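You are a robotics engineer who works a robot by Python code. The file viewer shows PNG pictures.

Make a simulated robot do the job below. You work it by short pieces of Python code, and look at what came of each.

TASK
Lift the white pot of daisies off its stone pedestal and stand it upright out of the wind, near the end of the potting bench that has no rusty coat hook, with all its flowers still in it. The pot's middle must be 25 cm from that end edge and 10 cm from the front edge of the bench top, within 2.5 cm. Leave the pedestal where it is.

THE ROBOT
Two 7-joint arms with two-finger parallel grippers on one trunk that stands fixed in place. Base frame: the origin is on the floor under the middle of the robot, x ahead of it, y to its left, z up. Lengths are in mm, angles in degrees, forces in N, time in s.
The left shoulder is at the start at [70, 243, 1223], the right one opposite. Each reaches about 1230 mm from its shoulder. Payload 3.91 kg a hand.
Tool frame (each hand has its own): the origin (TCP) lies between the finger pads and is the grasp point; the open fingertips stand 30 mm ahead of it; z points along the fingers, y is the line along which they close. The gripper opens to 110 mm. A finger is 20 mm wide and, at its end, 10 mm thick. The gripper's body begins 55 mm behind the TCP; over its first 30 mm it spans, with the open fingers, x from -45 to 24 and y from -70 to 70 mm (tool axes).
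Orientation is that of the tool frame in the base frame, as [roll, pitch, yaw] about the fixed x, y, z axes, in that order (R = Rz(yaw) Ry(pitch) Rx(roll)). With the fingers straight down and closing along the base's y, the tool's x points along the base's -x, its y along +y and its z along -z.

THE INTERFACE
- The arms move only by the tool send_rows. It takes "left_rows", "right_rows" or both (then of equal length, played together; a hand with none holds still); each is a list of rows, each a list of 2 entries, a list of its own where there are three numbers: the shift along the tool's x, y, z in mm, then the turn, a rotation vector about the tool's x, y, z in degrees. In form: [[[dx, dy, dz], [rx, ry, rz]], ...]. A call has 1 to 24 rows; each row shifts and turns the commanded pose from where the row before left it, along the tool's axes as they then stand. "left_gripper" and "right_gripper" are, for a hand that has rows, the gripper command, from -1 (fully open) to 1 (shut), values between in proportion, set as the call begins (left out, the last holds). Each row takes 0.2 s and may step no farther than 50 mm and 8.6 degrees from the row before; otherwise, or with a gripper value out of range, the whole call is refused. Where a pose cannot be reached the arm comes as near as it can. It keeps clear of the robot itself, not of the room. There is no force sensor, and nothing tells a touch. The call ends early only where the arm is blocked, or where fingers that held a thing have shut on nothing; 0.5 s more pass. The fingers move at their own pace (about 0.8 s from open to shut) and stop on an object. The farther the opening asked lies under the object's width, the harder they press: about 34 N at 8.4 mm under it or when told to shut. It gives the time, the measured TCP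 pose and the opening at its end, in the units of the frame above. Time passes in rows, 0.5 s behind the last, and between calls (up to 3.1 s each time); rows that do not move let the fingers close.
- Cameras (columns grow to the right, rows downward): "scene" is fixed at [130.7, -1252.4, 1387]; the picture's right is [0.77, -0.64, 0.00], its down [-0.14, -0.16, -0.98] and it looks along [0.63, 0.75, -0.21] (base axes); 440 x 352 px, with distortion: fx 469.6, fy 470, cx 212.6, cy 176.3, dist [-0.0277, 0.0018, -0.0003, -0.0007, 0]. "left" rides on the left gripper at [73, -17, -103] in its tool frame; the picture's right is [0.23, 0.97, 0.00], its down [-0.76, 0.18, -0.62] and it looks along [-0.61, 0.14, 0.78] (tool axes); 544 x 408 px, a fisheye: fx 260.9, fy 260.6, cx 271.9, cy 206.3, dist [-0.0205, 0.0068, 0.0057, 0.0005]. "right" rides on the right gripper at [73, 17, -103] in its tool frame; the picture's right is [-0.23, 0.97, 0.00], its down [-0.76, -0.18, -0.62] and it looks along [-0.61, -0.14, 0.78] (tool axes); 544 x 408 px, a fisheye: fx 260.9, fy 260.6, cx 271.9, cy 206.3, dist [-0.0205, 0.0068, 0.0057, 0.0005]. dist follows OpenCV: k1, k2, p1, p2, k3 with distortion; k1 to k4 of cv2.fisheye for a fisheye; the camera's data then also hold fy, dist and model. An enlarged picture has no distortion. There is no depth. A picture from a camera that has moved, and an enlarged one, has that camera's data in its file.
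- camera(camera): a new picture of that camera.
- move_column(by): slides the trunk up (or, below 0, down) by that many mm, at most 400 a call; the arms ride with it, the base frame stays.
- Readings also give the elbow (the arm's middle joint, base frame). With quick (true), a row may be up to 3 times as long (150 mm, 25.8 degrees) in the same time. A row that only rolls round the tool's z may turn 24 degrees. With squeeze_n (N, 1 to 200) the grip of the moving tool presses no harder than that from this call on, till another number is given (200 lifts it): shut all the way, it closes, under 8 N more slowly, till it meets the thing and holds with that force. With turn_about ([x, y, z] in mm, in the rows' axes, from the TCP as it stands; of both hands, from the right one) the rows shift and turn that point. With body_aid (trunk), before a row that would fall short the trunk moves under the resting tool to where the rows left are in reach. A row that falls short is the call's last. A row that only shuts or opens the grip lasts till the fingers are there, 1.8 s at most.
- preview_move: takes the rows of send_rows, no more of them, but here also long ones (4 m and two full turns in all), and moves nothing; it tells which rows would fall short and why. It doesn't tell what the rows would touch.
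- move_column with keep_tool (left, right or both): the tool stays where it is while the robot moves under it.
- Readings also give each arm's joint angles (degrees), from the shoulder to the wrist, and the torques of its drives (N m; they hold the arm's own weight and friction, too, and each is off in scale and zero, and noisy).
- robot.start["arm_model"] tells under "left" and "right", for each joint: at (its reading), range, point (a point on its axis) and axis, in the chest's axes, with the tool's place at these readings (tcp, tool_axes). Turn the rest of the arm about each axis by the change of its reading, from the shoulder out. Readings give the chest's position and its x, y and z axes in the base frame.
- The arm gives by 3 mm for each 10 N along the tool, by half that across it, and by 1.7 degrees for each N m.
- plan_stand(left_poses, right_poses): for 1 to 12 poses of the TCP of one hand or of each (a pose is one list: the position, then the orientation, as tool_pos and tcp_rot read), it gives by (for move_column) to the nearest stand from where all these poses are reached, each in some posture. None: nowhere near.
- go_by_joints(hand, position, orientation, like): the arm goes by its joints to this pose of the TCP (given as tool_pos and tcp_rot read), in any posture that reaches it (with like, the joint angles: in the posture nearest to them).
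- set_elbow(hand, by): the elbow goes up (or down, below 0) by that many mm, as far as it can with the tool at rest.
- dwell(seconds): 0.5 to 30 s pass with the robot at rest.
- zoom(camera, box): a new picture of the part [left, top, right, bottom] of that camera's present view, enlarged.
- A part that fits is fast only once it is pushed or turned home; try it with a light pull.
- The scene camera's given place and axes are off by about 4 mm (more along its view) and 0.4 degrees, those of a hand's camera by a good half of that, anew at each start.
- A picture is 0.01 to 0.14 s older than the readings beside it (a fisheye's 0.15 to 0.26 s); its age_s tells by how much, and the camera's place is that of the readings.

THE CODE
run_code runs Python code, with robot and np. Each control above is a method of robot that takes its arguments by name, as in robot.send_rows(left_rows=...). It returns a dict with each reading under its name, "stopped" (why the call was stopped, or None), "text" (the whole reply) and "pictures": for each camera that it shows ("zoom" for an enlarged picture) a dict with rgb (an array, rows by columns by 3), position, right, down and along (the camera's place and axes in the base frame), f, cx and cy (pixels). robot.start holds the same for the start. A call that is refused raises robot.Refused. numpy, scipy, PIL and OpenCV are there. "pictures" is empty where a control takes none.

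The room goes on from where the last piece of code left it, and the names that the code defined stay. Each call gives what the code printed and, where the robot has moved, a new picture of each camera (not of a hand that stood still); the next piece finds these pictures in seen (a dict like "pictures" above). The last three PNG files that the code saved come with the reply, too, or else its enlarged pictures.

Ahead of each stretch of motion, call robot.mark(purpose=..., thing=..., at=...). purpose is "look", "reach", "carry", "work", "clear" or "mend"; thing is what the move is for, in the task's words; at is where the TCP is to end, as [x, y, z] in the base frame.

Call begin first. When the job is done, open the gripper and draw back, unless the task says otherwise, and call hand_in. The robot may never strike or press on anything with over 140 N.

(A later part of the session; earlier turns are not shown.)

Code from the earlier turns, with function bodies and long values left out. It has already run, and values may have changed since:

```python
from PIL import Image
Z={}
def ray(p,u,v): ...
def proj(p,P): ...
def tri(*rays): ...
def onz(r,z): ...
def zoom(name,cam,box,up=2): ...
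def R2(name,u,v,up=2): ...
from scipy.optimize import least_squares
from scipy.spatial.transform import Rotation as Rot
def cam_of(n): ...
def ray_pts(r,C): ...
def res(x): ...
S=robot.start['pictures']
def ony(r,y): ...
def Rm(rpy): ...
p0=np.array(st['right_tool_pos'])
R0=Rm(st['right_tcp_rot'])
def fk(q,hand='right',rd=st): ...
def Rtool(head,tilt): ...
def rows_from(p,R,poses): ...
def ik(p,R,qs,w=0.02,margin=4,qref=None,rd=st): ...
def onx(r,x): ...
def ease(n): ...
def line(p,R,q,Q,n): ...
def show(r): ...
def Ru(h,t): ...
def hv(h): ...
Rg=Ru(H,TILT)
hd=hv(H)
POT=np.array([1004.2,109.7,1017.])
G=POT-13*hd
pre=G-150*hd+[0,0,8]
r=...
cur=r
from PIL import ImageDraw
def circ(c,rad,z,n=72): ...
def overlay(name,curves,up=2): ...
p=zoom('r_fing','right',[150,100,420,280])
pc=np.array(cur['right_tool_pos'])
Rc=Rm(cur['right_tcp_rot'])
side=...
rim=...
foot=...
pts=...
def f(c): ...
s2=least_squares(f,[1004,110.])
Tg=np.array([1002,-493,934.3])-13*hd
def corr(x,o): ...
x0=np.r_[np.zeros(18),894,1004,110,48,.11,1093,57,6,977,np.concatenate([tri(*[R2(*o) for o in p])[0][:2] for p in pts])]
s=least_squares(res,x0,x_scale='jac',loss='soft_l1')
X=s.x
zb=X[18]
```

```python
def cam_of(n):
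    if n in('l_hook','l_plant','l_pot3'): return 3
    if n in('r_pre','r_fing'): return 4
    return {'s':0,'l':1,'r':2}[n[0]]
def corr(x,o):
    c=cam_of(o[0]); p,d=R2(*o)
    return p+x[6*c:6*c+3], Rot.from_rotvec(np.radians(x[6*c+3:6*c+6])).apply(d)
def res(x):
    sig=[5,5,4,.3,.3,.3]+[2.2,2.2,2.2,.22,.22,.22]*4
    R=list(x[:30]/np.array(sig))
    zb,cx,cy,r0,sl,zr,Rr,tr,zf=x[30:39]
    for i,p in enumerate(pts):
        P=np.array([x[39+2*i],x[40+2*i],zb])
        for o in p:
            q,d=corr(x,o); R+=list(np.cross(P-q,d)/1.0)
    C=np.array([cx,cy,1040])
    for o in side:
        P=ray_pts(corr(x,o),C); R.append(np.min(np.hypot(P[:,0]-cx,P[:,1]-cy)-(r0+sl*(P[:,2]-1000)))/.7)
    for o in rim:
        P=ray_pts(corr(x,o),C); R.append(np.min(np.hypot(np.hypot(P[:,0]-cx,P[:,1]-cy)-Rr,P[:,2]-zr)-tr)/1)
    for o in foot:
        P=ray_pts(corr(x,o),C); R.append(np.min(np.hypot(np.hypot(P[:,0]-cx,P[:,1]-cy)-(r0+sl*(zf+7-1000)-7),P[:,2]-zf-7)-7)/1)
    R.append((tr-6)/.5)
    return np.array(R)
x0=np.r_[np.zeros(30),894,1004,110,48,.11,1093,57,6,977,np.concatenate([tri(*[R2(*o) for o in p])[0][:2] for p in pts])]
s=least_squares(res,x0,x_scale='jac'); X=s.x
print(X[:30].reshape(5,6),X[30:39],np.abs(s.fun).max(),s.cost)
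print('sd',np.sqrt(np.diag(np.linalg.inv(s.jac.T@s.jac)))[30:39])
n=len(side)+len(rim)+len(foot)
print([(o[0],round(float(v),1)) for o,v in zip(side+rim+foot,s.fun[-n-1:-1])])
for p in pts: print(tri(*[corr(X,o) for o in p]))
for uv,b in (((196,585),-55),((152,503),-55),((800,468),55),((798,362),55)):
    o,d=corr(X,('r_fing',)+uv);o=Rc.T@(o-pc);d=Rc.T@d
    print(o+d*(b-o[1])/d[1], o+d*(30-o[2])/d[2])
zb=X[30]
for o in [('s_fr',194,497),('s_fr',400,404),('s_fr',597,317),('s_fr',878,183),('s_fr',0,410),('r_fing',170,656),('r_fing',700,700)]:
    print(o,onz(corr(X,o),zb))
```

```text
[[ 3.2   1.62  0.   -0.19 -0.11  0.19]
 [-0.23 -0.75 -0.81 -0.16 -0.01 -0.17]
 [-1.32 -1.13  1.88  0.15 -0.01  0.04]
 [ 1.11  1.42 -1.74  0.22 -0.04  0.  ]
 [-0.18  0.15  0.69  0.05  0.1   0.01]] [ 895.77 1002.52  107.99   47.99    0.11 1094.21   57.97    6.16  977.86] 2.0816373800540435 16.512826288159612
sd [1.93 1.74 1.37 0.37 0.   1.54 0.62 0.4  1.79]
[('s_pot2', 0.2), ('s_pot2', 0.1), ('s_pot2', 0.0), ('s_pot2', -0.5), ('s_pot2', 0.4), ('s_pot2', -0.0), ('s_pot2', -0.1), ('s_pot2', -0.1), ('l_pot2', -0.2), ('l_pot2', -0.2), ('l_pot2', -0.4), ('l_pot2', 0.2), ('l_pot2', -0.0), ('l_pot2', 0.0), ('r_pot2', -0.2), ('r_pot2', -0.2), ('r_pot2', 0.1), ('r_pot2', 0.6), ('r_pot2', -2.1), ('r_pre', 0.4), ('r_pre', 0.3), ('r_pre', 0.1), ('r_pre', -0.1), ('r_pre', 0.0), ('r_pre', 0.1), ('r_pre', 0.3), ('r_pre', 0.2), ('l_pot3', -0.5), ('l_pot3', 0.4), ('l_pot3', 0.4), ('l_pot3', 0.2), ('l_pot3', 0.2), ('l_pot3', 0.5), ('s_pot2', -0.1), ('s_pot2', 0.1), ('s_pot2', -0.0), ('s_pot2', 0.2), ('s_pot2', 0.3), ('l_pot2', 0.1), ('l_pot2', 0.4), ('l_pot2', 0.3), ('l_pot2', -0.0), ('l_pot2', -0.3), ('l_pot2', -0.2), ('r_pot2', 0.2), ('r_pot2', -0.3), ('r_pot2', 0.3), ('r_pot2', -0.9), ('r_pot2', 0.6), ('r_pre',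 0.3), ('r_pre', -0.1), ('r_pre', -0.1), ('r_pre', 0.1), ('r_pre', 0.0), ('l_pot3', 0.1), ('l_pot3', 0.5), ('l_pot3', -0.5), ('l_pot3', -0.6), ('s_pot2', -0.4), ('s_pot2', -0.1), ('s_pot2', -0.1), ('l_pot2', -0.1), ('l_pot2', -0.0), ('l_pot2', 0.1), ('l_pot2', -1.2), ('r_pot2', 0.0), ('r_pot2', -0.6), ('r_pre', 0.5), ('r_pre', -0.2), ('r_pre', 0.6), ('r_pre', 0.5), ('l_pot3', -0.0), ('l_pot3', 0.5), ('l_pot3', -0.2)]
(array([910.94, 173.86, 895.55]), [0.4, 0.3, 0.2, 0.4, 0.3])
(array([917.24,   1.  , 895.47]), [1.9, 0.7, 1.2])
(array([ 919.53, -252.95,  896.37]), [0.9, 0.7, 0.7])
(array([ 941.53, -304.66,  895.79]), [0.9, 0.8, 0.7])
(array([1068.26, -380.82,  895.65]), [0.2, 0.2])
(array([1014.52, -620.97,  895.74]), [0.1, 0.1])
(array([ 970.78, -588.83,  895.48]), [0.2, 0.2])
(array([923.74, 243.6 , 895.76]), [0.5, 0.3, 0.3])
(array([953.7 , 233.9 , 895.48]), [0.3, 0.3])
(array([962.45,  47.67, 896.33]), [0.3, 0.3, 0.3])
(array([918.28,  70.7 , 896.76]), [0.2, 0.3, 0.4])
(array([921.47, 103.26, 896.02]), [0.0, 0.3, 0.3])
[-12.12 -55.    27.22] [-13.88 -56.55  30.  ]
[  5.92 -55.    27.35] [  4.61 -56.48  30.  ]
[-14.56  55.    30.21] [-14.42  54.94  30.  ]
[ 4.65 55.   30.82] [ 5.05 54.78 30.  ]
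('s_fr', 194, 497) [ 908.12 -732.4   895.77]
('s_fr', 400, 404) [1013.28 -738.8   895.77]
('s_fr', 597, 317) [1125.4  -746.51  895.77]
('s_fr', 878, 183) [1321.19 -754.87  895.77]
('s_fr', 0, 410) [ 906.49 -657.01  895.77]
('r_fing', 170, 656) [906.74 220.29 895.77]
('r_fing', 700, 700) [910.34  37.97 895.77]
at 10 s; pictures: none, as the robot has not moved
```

```python
POT=np.array([1002.6,107.7,1020.]);G=POT-12*hd
cmd_p,cmd_R=pre.copy(),Rg.copy()
off=pc-pre; print(off)
cmd_p,cmd_R=pc.copy(),Rc.copy()
poses=line(cmd_p,cmd_R,G,Rg,10)
r=robot.send_rows(right_rows=rows_from(cmd_p,cmd_R,poses));show(r);print(G);cur=r
cmd_p,cmd_R=poses[-1]
zoom('l_g','left',[70,0,240,150])
zoom('s_g','scene',[95,120,215,230])
```

```text
[0.72 0.37 1.1 ]
{'stopped': None, 'time_s': 13.0, 'left_tool_pos': [778.3, 311.4, 1331.1], 'right_tool_pos': [989.3, 105.3, 1018.8], 'right_tcp_rot': [-179.5, -77.1, 17.6], 'right_opening': 110.0, 'right_joint angles': [82.9, 20.6, -96.7, 87.7, 1.8, -49.0, -88.1], 'right_joint torques': [37.54, -4.04, 23.06, 0.74, -0.32, -0.34, 0.02], 'right_elbow': [587.1, -401.6, 1158.3], 'chest position': [13.1, 2.3, 1223.0]}
[ 991.19  103.99 1020.  ]
l_g 423.4 596.9 624.0 (544, 544, 3)
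s_g 1496.1 403.7 179.2 (351, 440, 3)
at 13 s; pictures: scene, right, l_g.png, s_g.png
```

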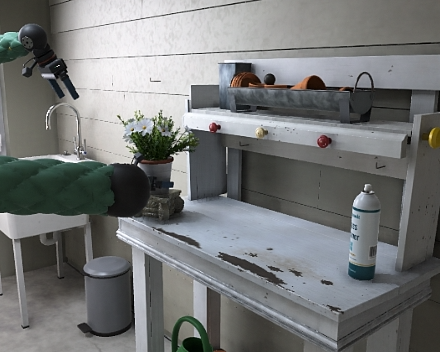

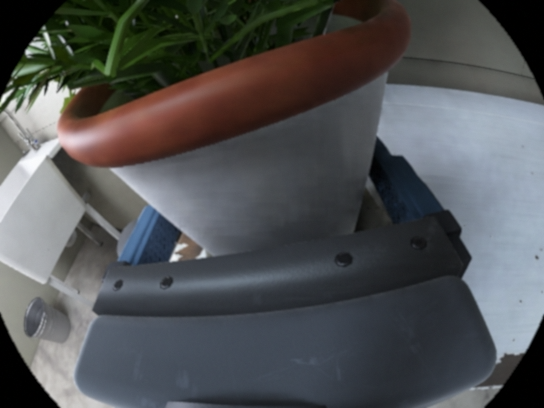

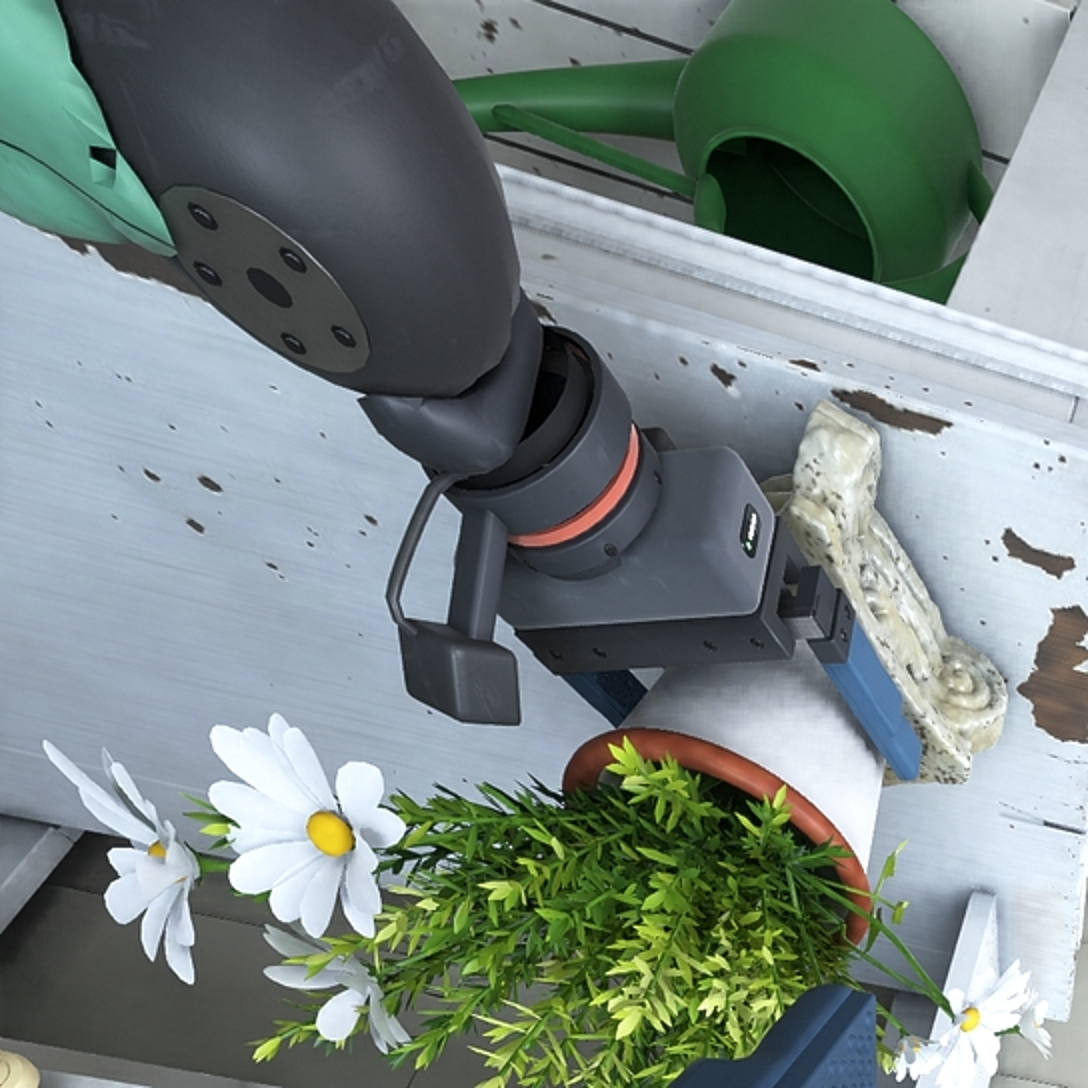

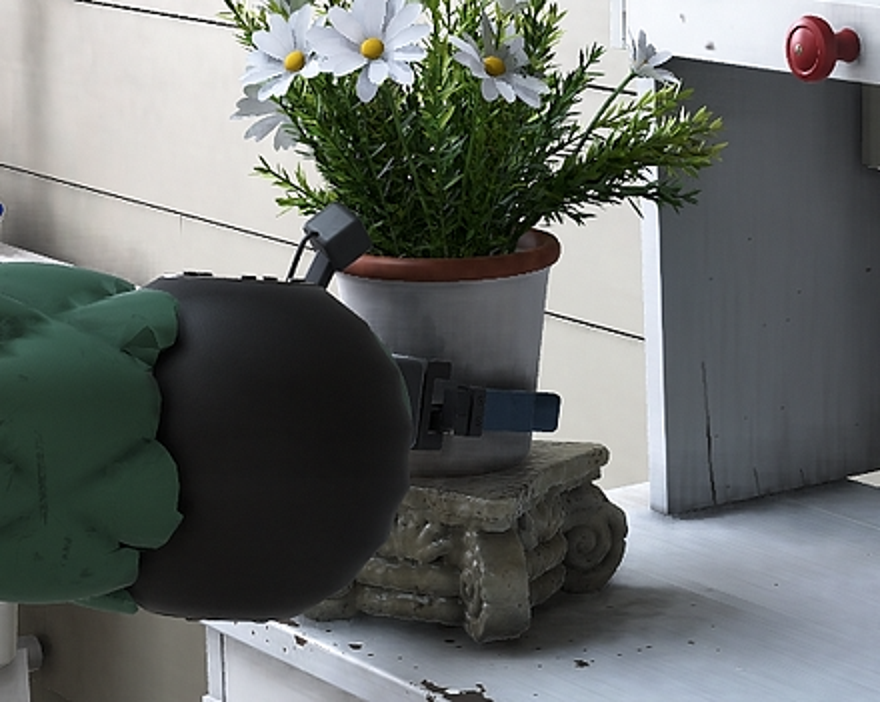

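```python
before=seen['right']['rgb'].copy()
r=robot.send_rows(right_rows=[[[0,0,0],[0,0,0]]],right_gripper=1);show(r);grip=r
if 92<r['right_opening']<109:
    robot.mark(purpose='carry',thing='white pot of daisies',at=[993,-496,937])
    poses=line(cmd_p,cmd_R,cmd_p+[-5,0,24],cmd_R,5)
    r=robot.send_rows(right_rows=rows_from(cmd_p,cmd_R,poses));show(r);cur=r
    cmd_p,cmd_R=poses[-1]
zoom('l_g2','left',[70,0,240,150])
zoom('s_g2','scene',[95,105,225,225])
```

```text
{'stopped': None, 'time_s': 14.1, 'left_tool_pos': [778.4, 311.1, 1331.1], 'right_tool_pos': [989.2, 103.2, 1018.7], 'right_tcp_rot': [179.2, -76.7, 18.8], 'right_opening': 100.3, 'right_joint angles': [83.2, 20.6, -96.9, 87.6, 2.6, -49.1, -88.6], 'right_joint torques': [35.83, -5.69, 21.37, 2.1, -0.02, 0.12, -0.05], 'right_elbow': [583.7, -396.9, 1160.7], 'chest position': [12.8, 1.8, 1223.0]}
{'stopped': None, 'time_s': 15.5, 'left_tool_pos': [778.7, 311.4, 1330.9], 'right_tool_pos': [985.9, 103.9, 1043.4], 'right_tcp_rot': [178.2, -76.8, 19.9], 'right_opening': 100.3, 'right_joint angles': [84.8, 21.1, -96.6, 89.4, 4.5, -50.2, -89.8], 'right_joint torques': [42.02, -3.4, 29.18, 0.35, -1.33, -0.16, -0.08], 'right_elbow': [588.6, -403.6, 1175.2], 'chest position': [13.7, 3.6, 1222.6]}
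l_g2 423.4 596.9 624.0 (544, 544, 3)
s_g2 1370.8 373.7 208.3 (351, 440, 3)
at 15 s; pictures: scene, right, l_g2.png, s_g2.png
```

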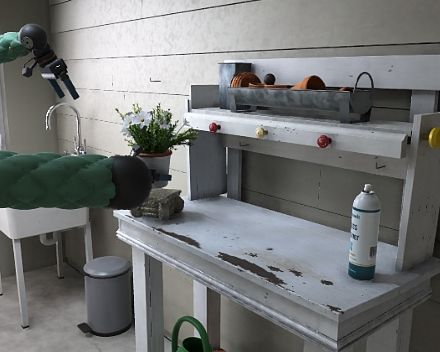

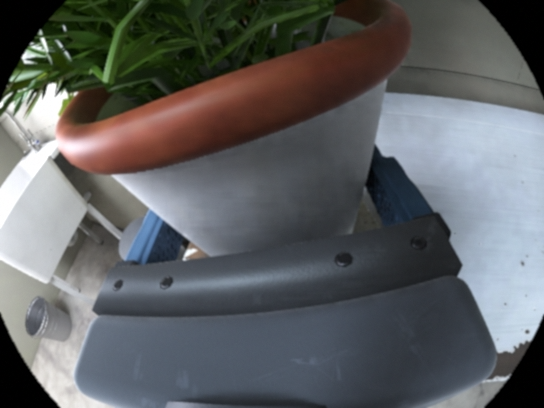

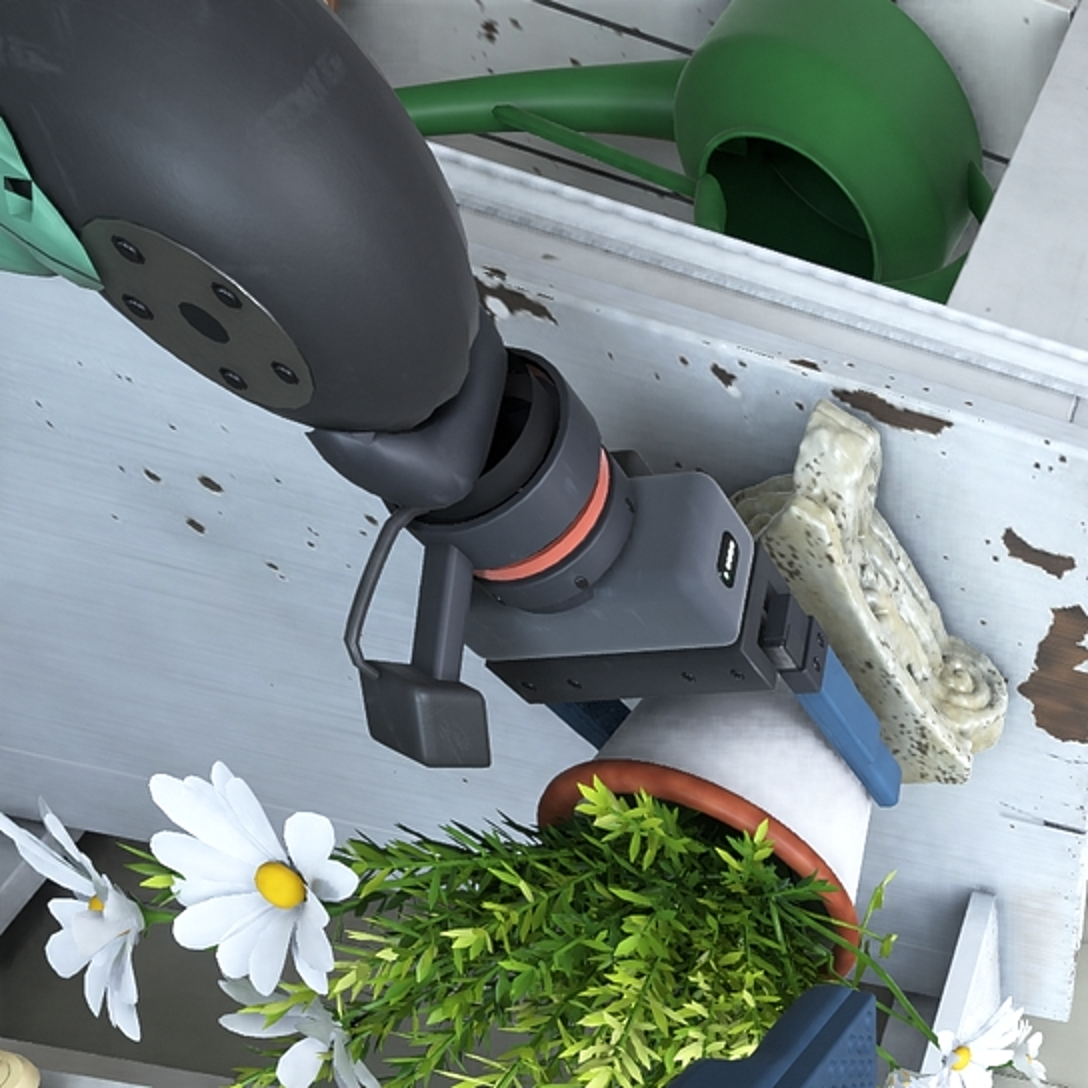

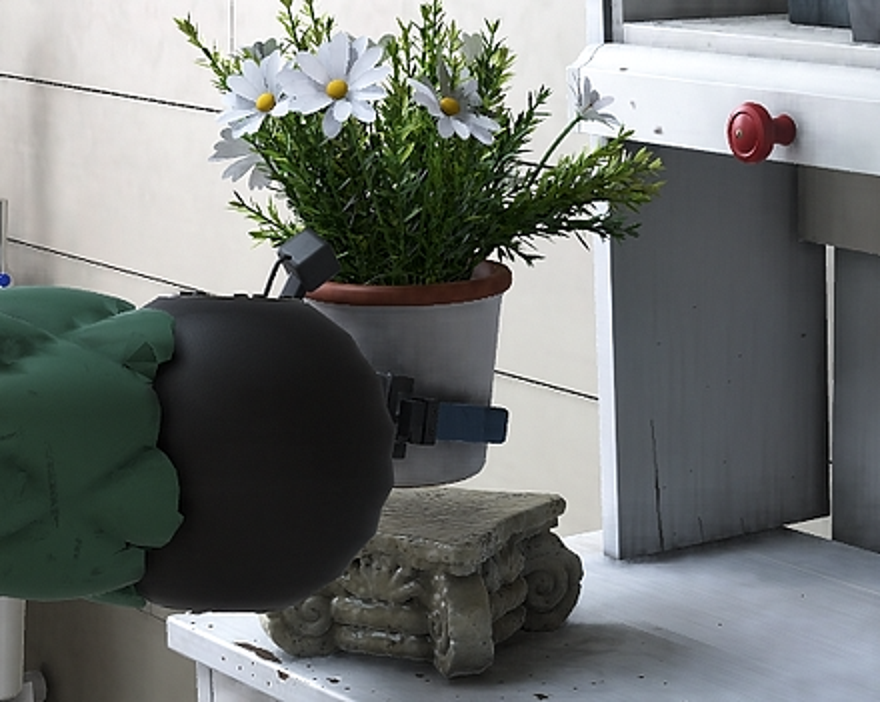

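```python
from scipy.interpolate import PchipInterpolator
def spline(W,n):
    W=np.array(W,float);s=np.r_[0,np.cumsum(np.linalg.norm(np.diff(W,axis=0),axis=1))];f=PchipInterpolator(s/s[-1],W);return f(ease(n))
TP=np.array([1003,-495.,0]); Tg=TP-13*hd; Tg[2]=1020-82.3
W=[cmd_p,[962,40,1045],[954,-90,1040],[958,-300,995],Tg+[-18,25,30]]
P=spline(W,22);poses=[(p,cmd_R) for p in P]
rows=rows_from(cmd_p,cmd_R,poses);print(max(np.linalg.norm(a[0]) for a in rows))
pv=robot.preview_move(right_rows=rows);print(pv['text'])
if 'every row is in reach' in pv['text']:
    r=robot.send_rows(right_rows=rows);show(r);cur=r;cmd_p,cmd_R=poses[-1];print(cmd_p)
zoom('s_c','scene',[200,130,420,330])
zoom('r_c','right',[370,40,544,300])
zoom('l_c','left',[0,10,90,120])
```

```text
40.44158783323458
every row is in reach
{'stopped': None, 'time_s': 20.4, 'left_tool_pos': [778.0, 308.9, 1332.1], 'right_tool_pos': [972.7, -476.9, 967.7], 'right_tcp_rot': [179.7, -76.9, 18.3], 'right_opening': 100.3, 'right_joint angles': [72.3, 63.4, -87.3, 88.3, -13.1, -7.5, -83.2], 'right_joint torques': [32.19, 10.78, 28.61, 2.86, 0.06, -0.64, 0.14], 'right_elbow': [334.8, -709.5, 1142.1], 'chest position': [11.6, -1.6, 1220.1]}
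[ 972.64 -474.02  967.7 ]
s_c 817.2 48.6 80.8 (351, 440, 3)
r_c 194.6 126.5 417.1 (544, 544, 3)
l_c 316.1 677.7 677.7 (544, 544, 3)
at 20 s; pictures: scene, right, s_c.png, r_c.png, l_c.png
```

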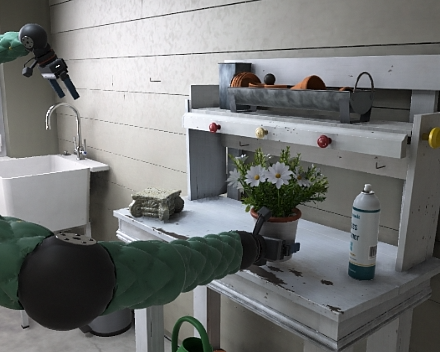

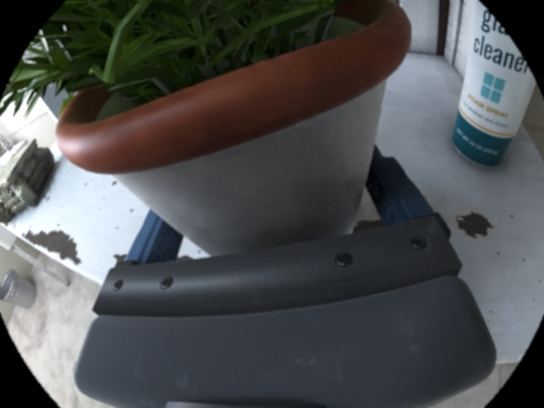

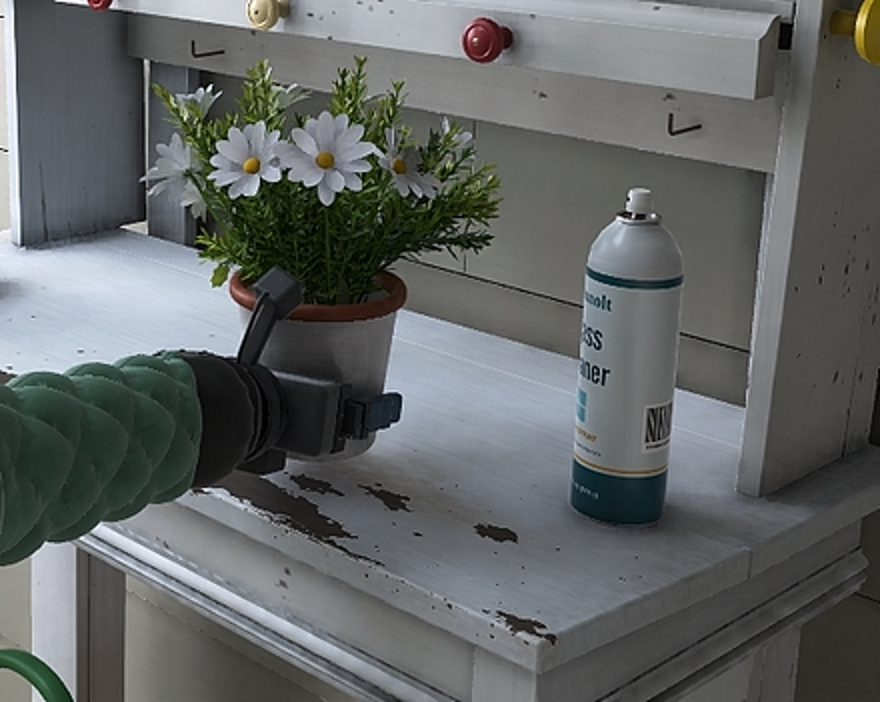

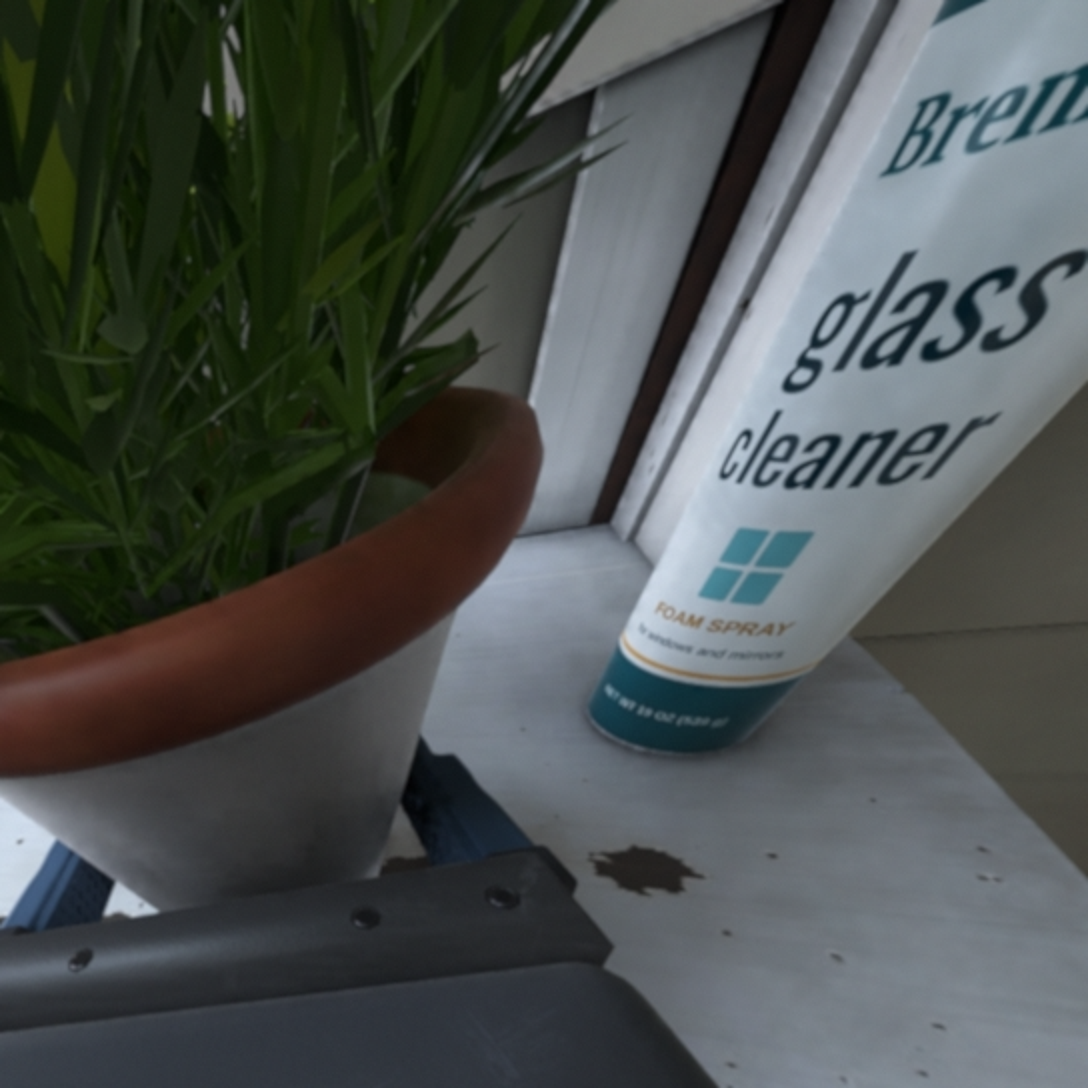

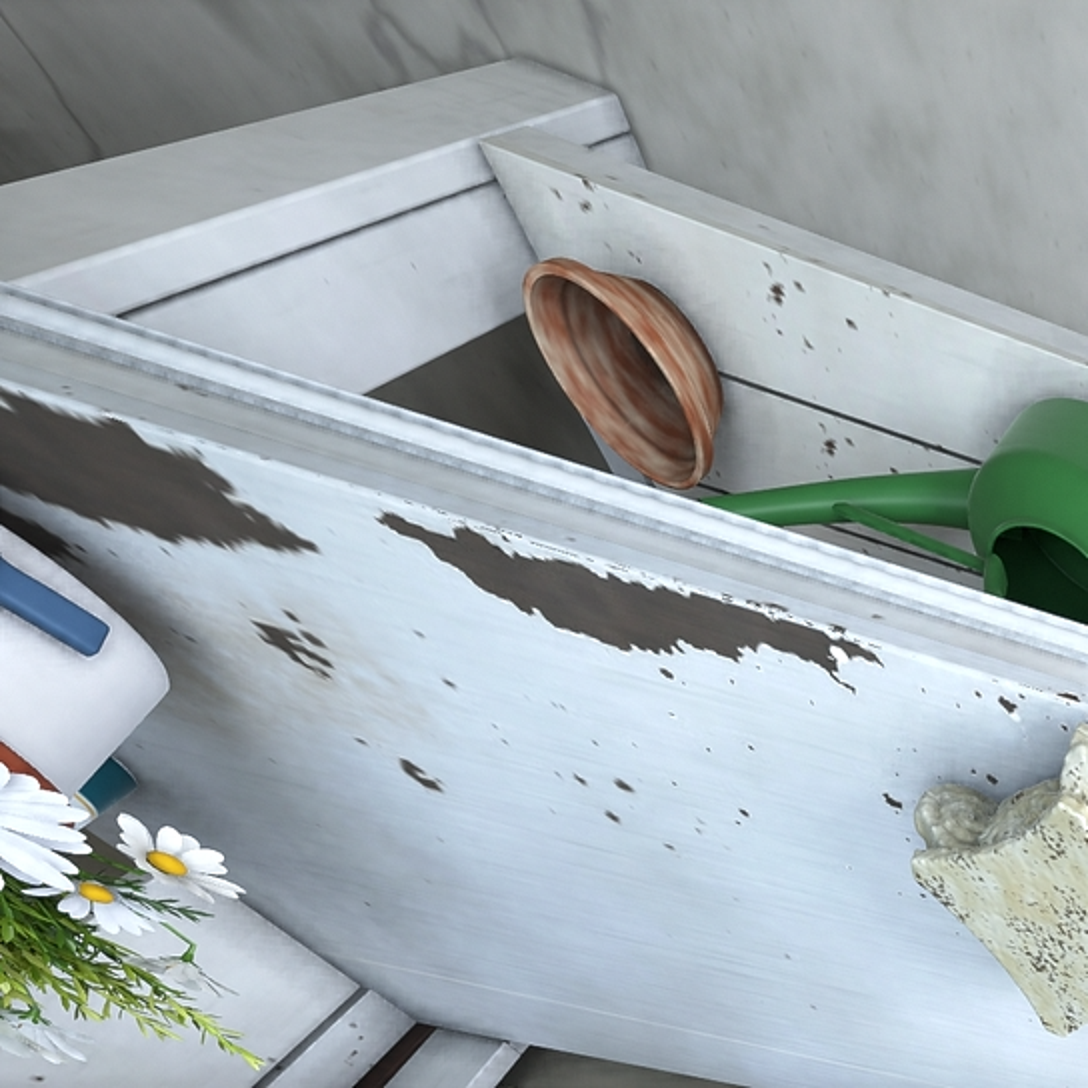

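```python
print('chip',tri(corr(X,('s_fr',116,284)),R2('r_c',645,870)))
print('dot',tri(corr(X,('s_fr',231,316)),R2('r_c',772,856)))
print('dot',tri(corr(X,('s_fr',386,366)),R2('r_c',984,849)))
for uv in [(854,640),(1000,790),(1085,880)]: print(onz(R2('r_c',*uv),895.5))
for uv in [(497,364),(512,362),(60,268),(95,290)]: print(uv,onz(ray(seen['right'],*uv),895.5))
zoom('r_c2','right',[470,270,544,400])
zoom('s_c2','scene',[235,195,325,285])
```

```text
chip (array([1014.92, -621.39,  894.75]), [1.2, 1.2])
dot (array([1026.13, -662.99,  894.6 ]), [0.8, 0.8])
dot (array([1034.56, -719.86,  895.14]), [0.3, 0.3])
[1171.44 -744.12  895.5 ]
[1063.23 -737.68  895.5 ]
[1023.18 -734.74  895.5 ]
(497, 364) [ 907.27 -629.57  895.5 ]
(512, 362) [ 907.77 -642.38  895.5 ]
(60, 268) [ 900.98 -212.47  895.5 ]
(95, 290) [ 899.78 -299.73  895.5 ]
r_c2 297.9 -95.1 -95.1 (544, 544, 3)
s_c2 1824.2 -42.8 -72.8 (351, 440, 3)
at 20 s; pictures: r_c2.png, s_c2.png
```

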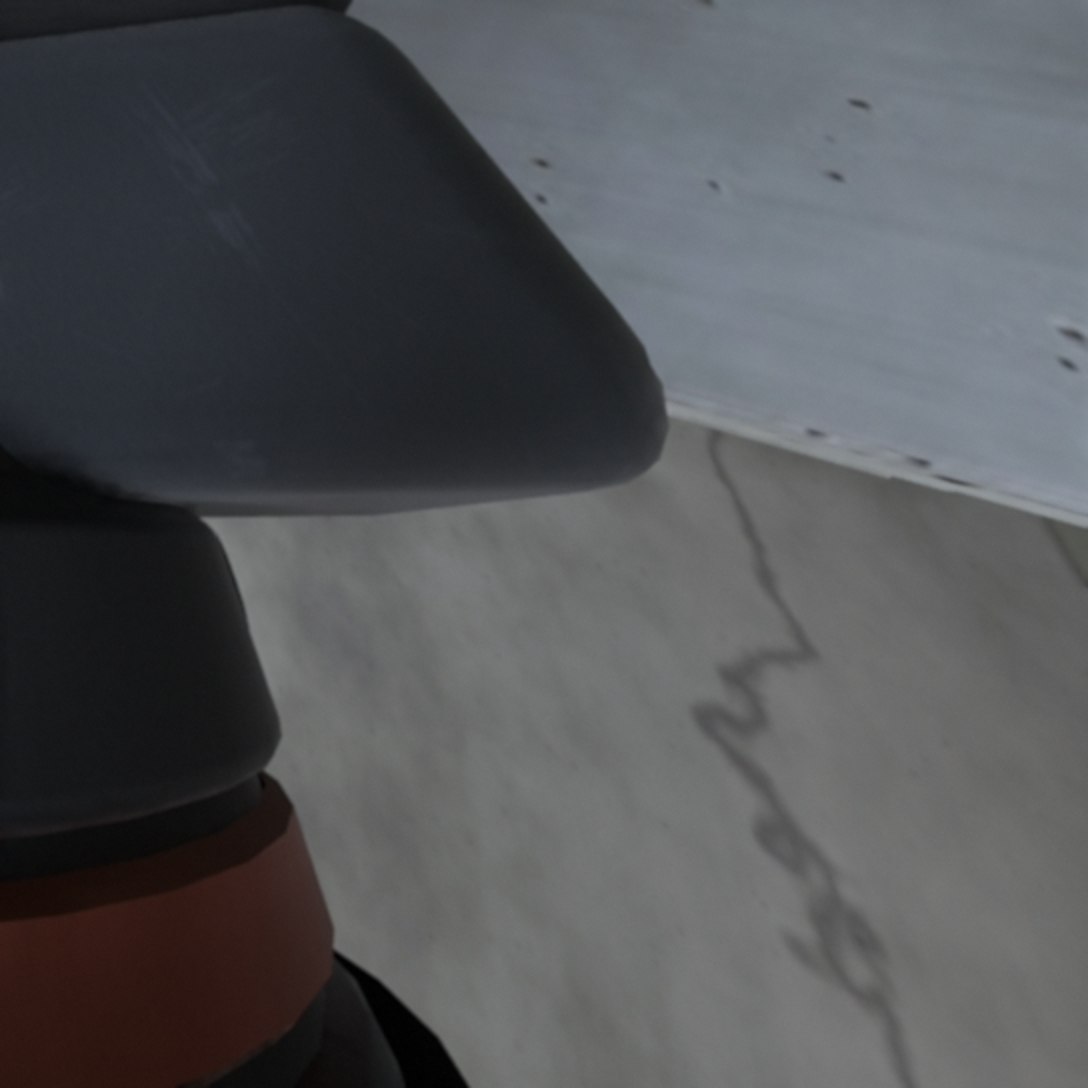

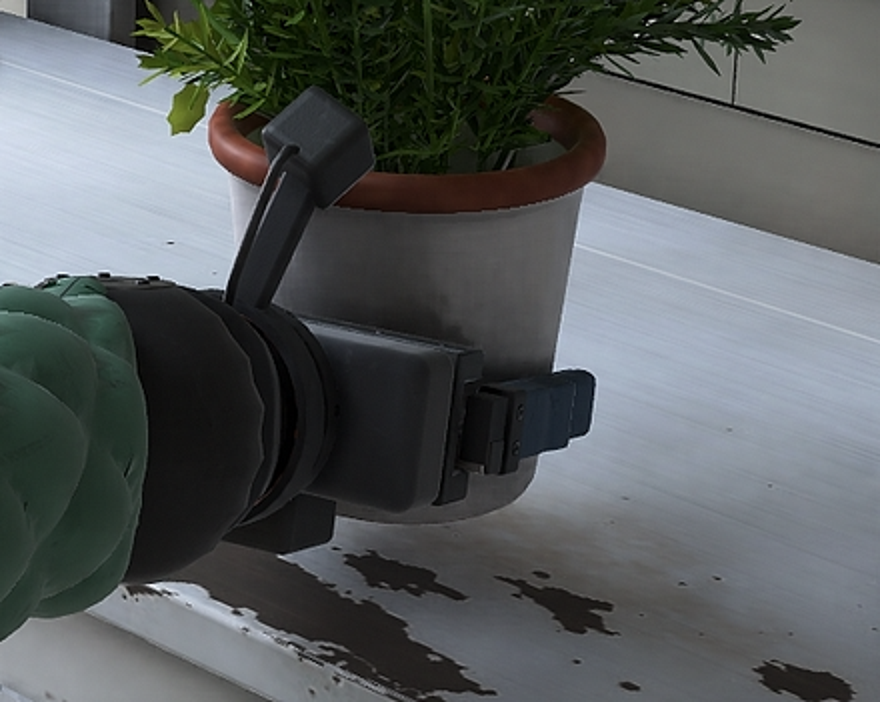

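```python
E=np.array([990.7,-493.5,935.7])
P=spline([cmd_p,E+[-3,3,16],E+[0,0,7],E],10);poses=[(p,cmd_R) for p in P]
r=robot.send_rows(right_rows=rows_from(cmd_p,cmd_R,poses));show(r);cur=r;cmd_p,cmd_R=poses[-1]
zoom('s_d','scene',[245,205,335,295])
pc=np.array(r['right_tool_pos']);c=pc+14*hd;print(c)
overlay('s_d',[circ(c,40,895.5),circ(c,46.3,902.5),circ(c,64.1,895.5+116.3)])
```

```text
{'stopped': None, 'time_s': 22.8, 'left_tool_pos': [777.7, 308.8, 1332.2], 'right_tool_pos': [989.4, -495.7, 937.6], 'right_tcp_rot': [179.3, -77.1, 18.7], 'right_opening': 100.3, 'right_joint angles': [65.5, 61.0, -79.9, 82.6, -16.8, -3.7, -83.1], 'right_joint torques': [26.12, 14.15, 20.97, 2.07, 0.19, 0.15, 0.2], 'right_elbow': [339.7, -698.8, 1107.1], 'chest position': [10.4, -1.3, 1221.5]}
s_d 1820.9 -81.2 -111.4 (351, 440, 3)
[1002.71 -491.37  937.6 ]
at 23 s; pictures: scene, right, s_d.png, s_d_o.png
```

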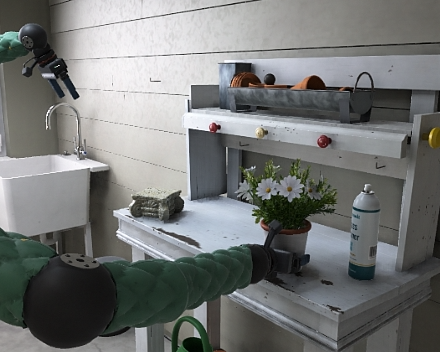

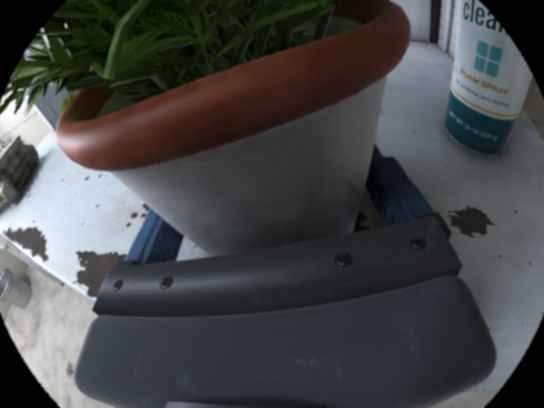

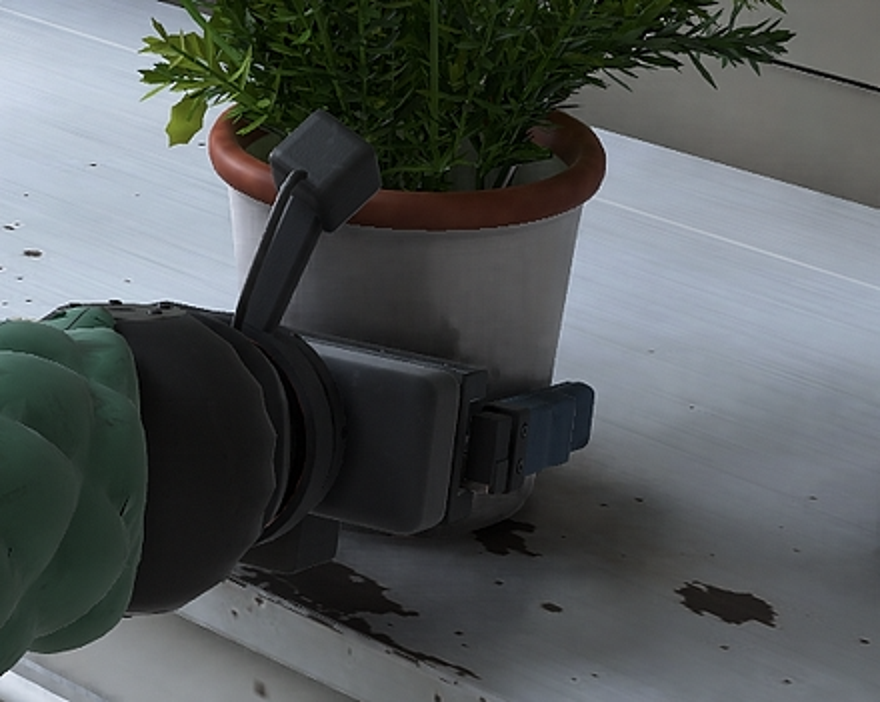

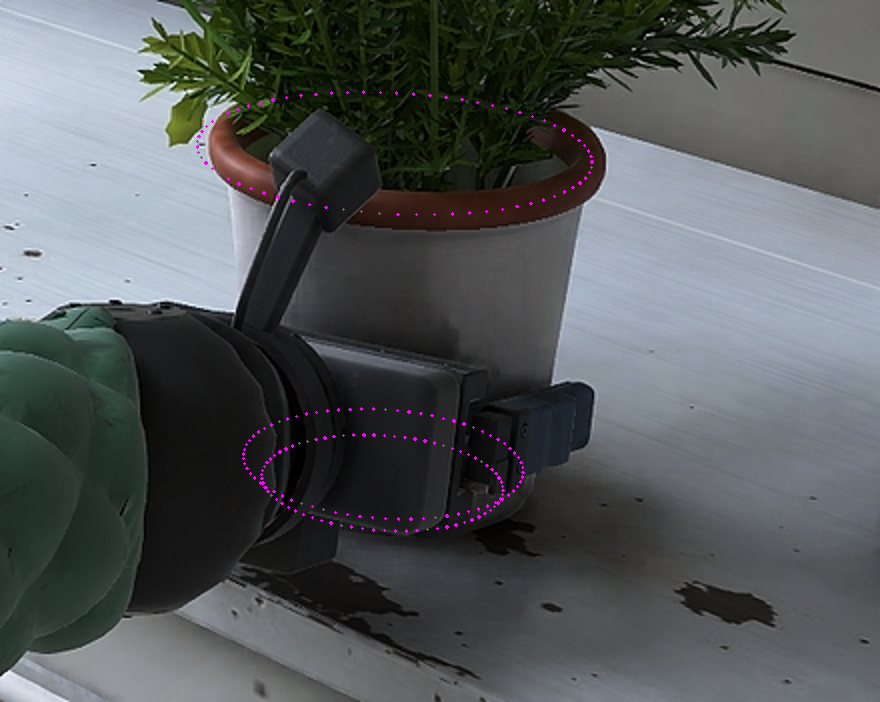

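```python
B=cmd_p-185*hd+[0,0,30]
robot.mark(purpose='clear',thing='white pot of daisies',at=[float(v) for v in B])
P=spline([cmd_p,cmd_p-40*hd+[0,-1,2],cmd_p-100*hd+[0,-1,10],B],11);poses=[(p,cmd_R) for p in P]
rows=rows_from(cmd_p,cmd_R,poses)
pv=robot.preview_move(right_rows=rows);print(pv['text'])
r=robot.send_rows(right_rows=[[[0,0,0],[0,0,0]]],right_gripper=-1);show(r)
if r['right_opening']>108 and 'every row is in reach' in pv['text']:
    r=robot.send_rows(right_rows=rows);show(r);cur=r;cmd_p,cmd_R=poses[-1]
zoom('s_e','scene',[110,130,400,340])
zoom('r_e','right',[170,0,350,180])
zoom('s_e2','scene',[105,150,205,230])
```

```text
every row is in reach
{'stopped': None, 'time_s': 24.0, 'left_tool_pos': [777.9, 309.1, 1332.2], 'right_tool_pos': [988.6, -493.5, 935.6], 'right_tcp_rot': [179.5, -77.1, 18.6], 'right_opening': 109.9, 'right_joint angles': [65.2, 60.9, -79.7, 82.7, -16.9, -3.8, -83.1], 'right_joint torques': [28.28, 15.22, 22.51, 1.75, 0.25, -0.33, 0.17], 'right_elbow': [340.1, -698.3, 1104.8], 'chest position': [10.4, -1.3, 1221.4]}
{'stopped': None, 'time_s': 26.6, 'left_tool_pos': [778.1, 308.8, 1332.1], 'right_tool_pos': [814.1, -550.4, 966.9], 'right_tcp_rot': [179.8, -76.9, 18.1], 'right_opening': 109.9, 'right_joint angles': [45.8, 79.7, -62.8, 104.2, -23.8, -6.1, -76.3], 'right_joint torques': [17.47, 32.84, 22.28, 2.25, 0.2, -0.41, 0.12], 'right_elbow': [171.9, -768.9, 1142.3], 'chest position': [9.3, -2.5, 1221.3]}
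s_e 707.2 155.1 86.0 (351, 440, 3)
r_e 539.9 309.9 598.5 (544, 544, 3)
s_e2 2057.6 472.7 115.0 (351, 440, 3)
at 27 s; pictures: scene, right, s_e.png, r_e.png, s_e2.png
```

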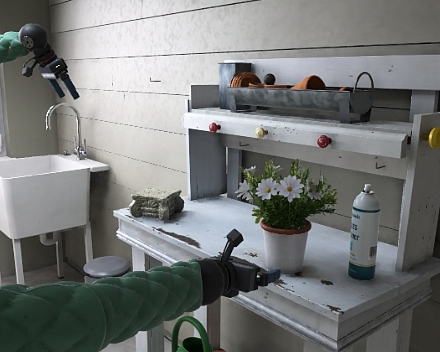

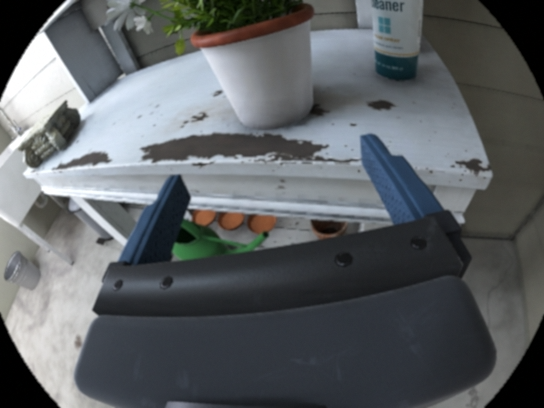

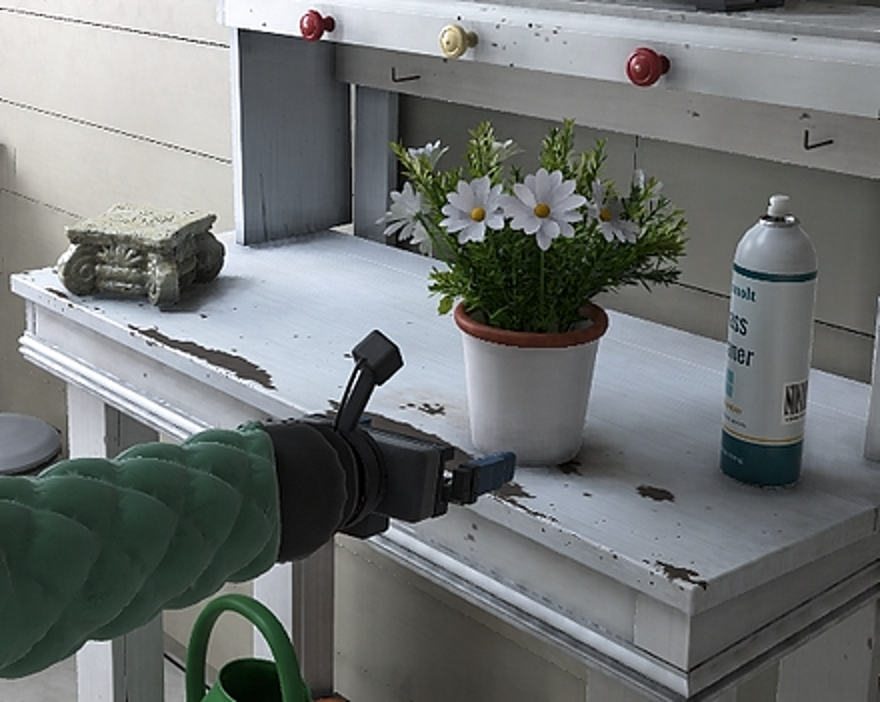

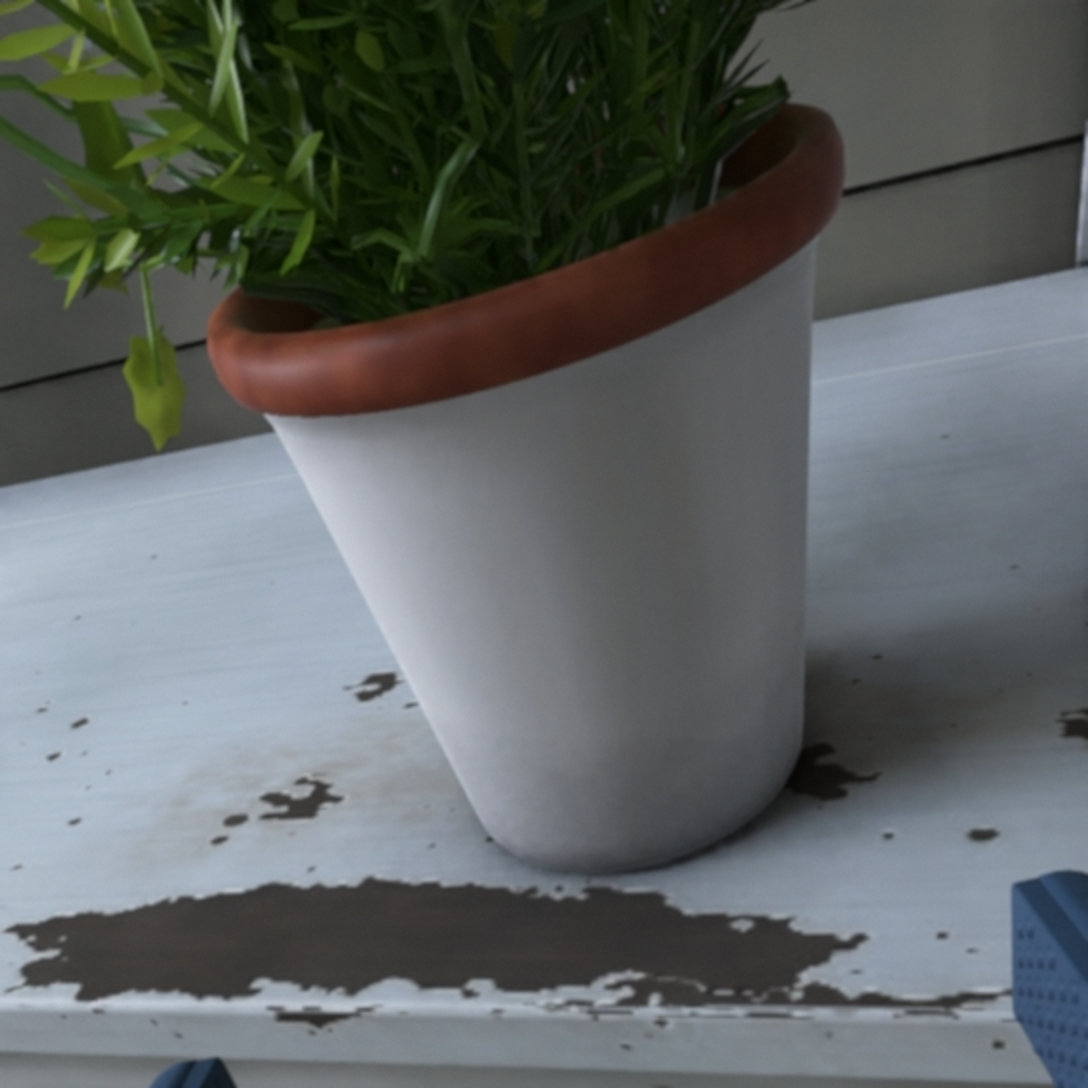

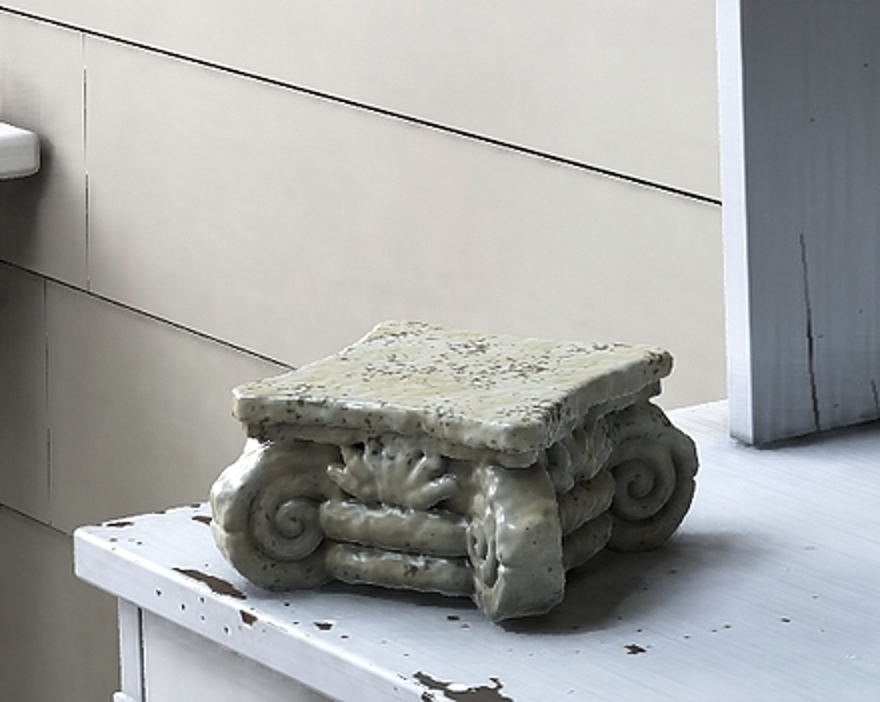

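```python
rs=[R2('r_e',*uv) for uv in [(300,476),(400,665),(470,800),(812,320),(807,550),(804,720)]]+[corr(X,('s_e',)+uv) for uv in [(465,370),(470,420),(594,370),(586,420)]]
f=lambda c:[np.min((lambda P:np.hypot(P[:,0]-c[0],P[:,1]-c[1])-(48+.112*(P[:,2]-917.6)))(ray_pts(q,np.r_[c,950]))) for q in rs]
s3=least_squares(f,[1003,-492.]);print(s3.x,s3.fun)
print('front',onz(R2('r_e',500,1014),895),onz(R2('r_e',900,1021),895))
print('end',[onz(ray(seen['right'],*uv),895) for uv in [(492,173),(476,125),(457,85)]])
```

```text
[1006.69 -489.43] [ 1.96  1.38  1.21 -0.02  0.05  0.3   0.13 -0.3   1.81  2.28]
front [ 909.81 -478.58  895.  ] [ 909.73 -571.44  895.  ]
end [array([ 916.33, -726.98,  895.  ]), array([ 994.41, -733.99,  895.  ]), array([1096.41, -740.37,  895.  ])]
at 27 s; pictures: none, as the robot has not moved
```

Request:
hand_in()

```text
Handed in.
```

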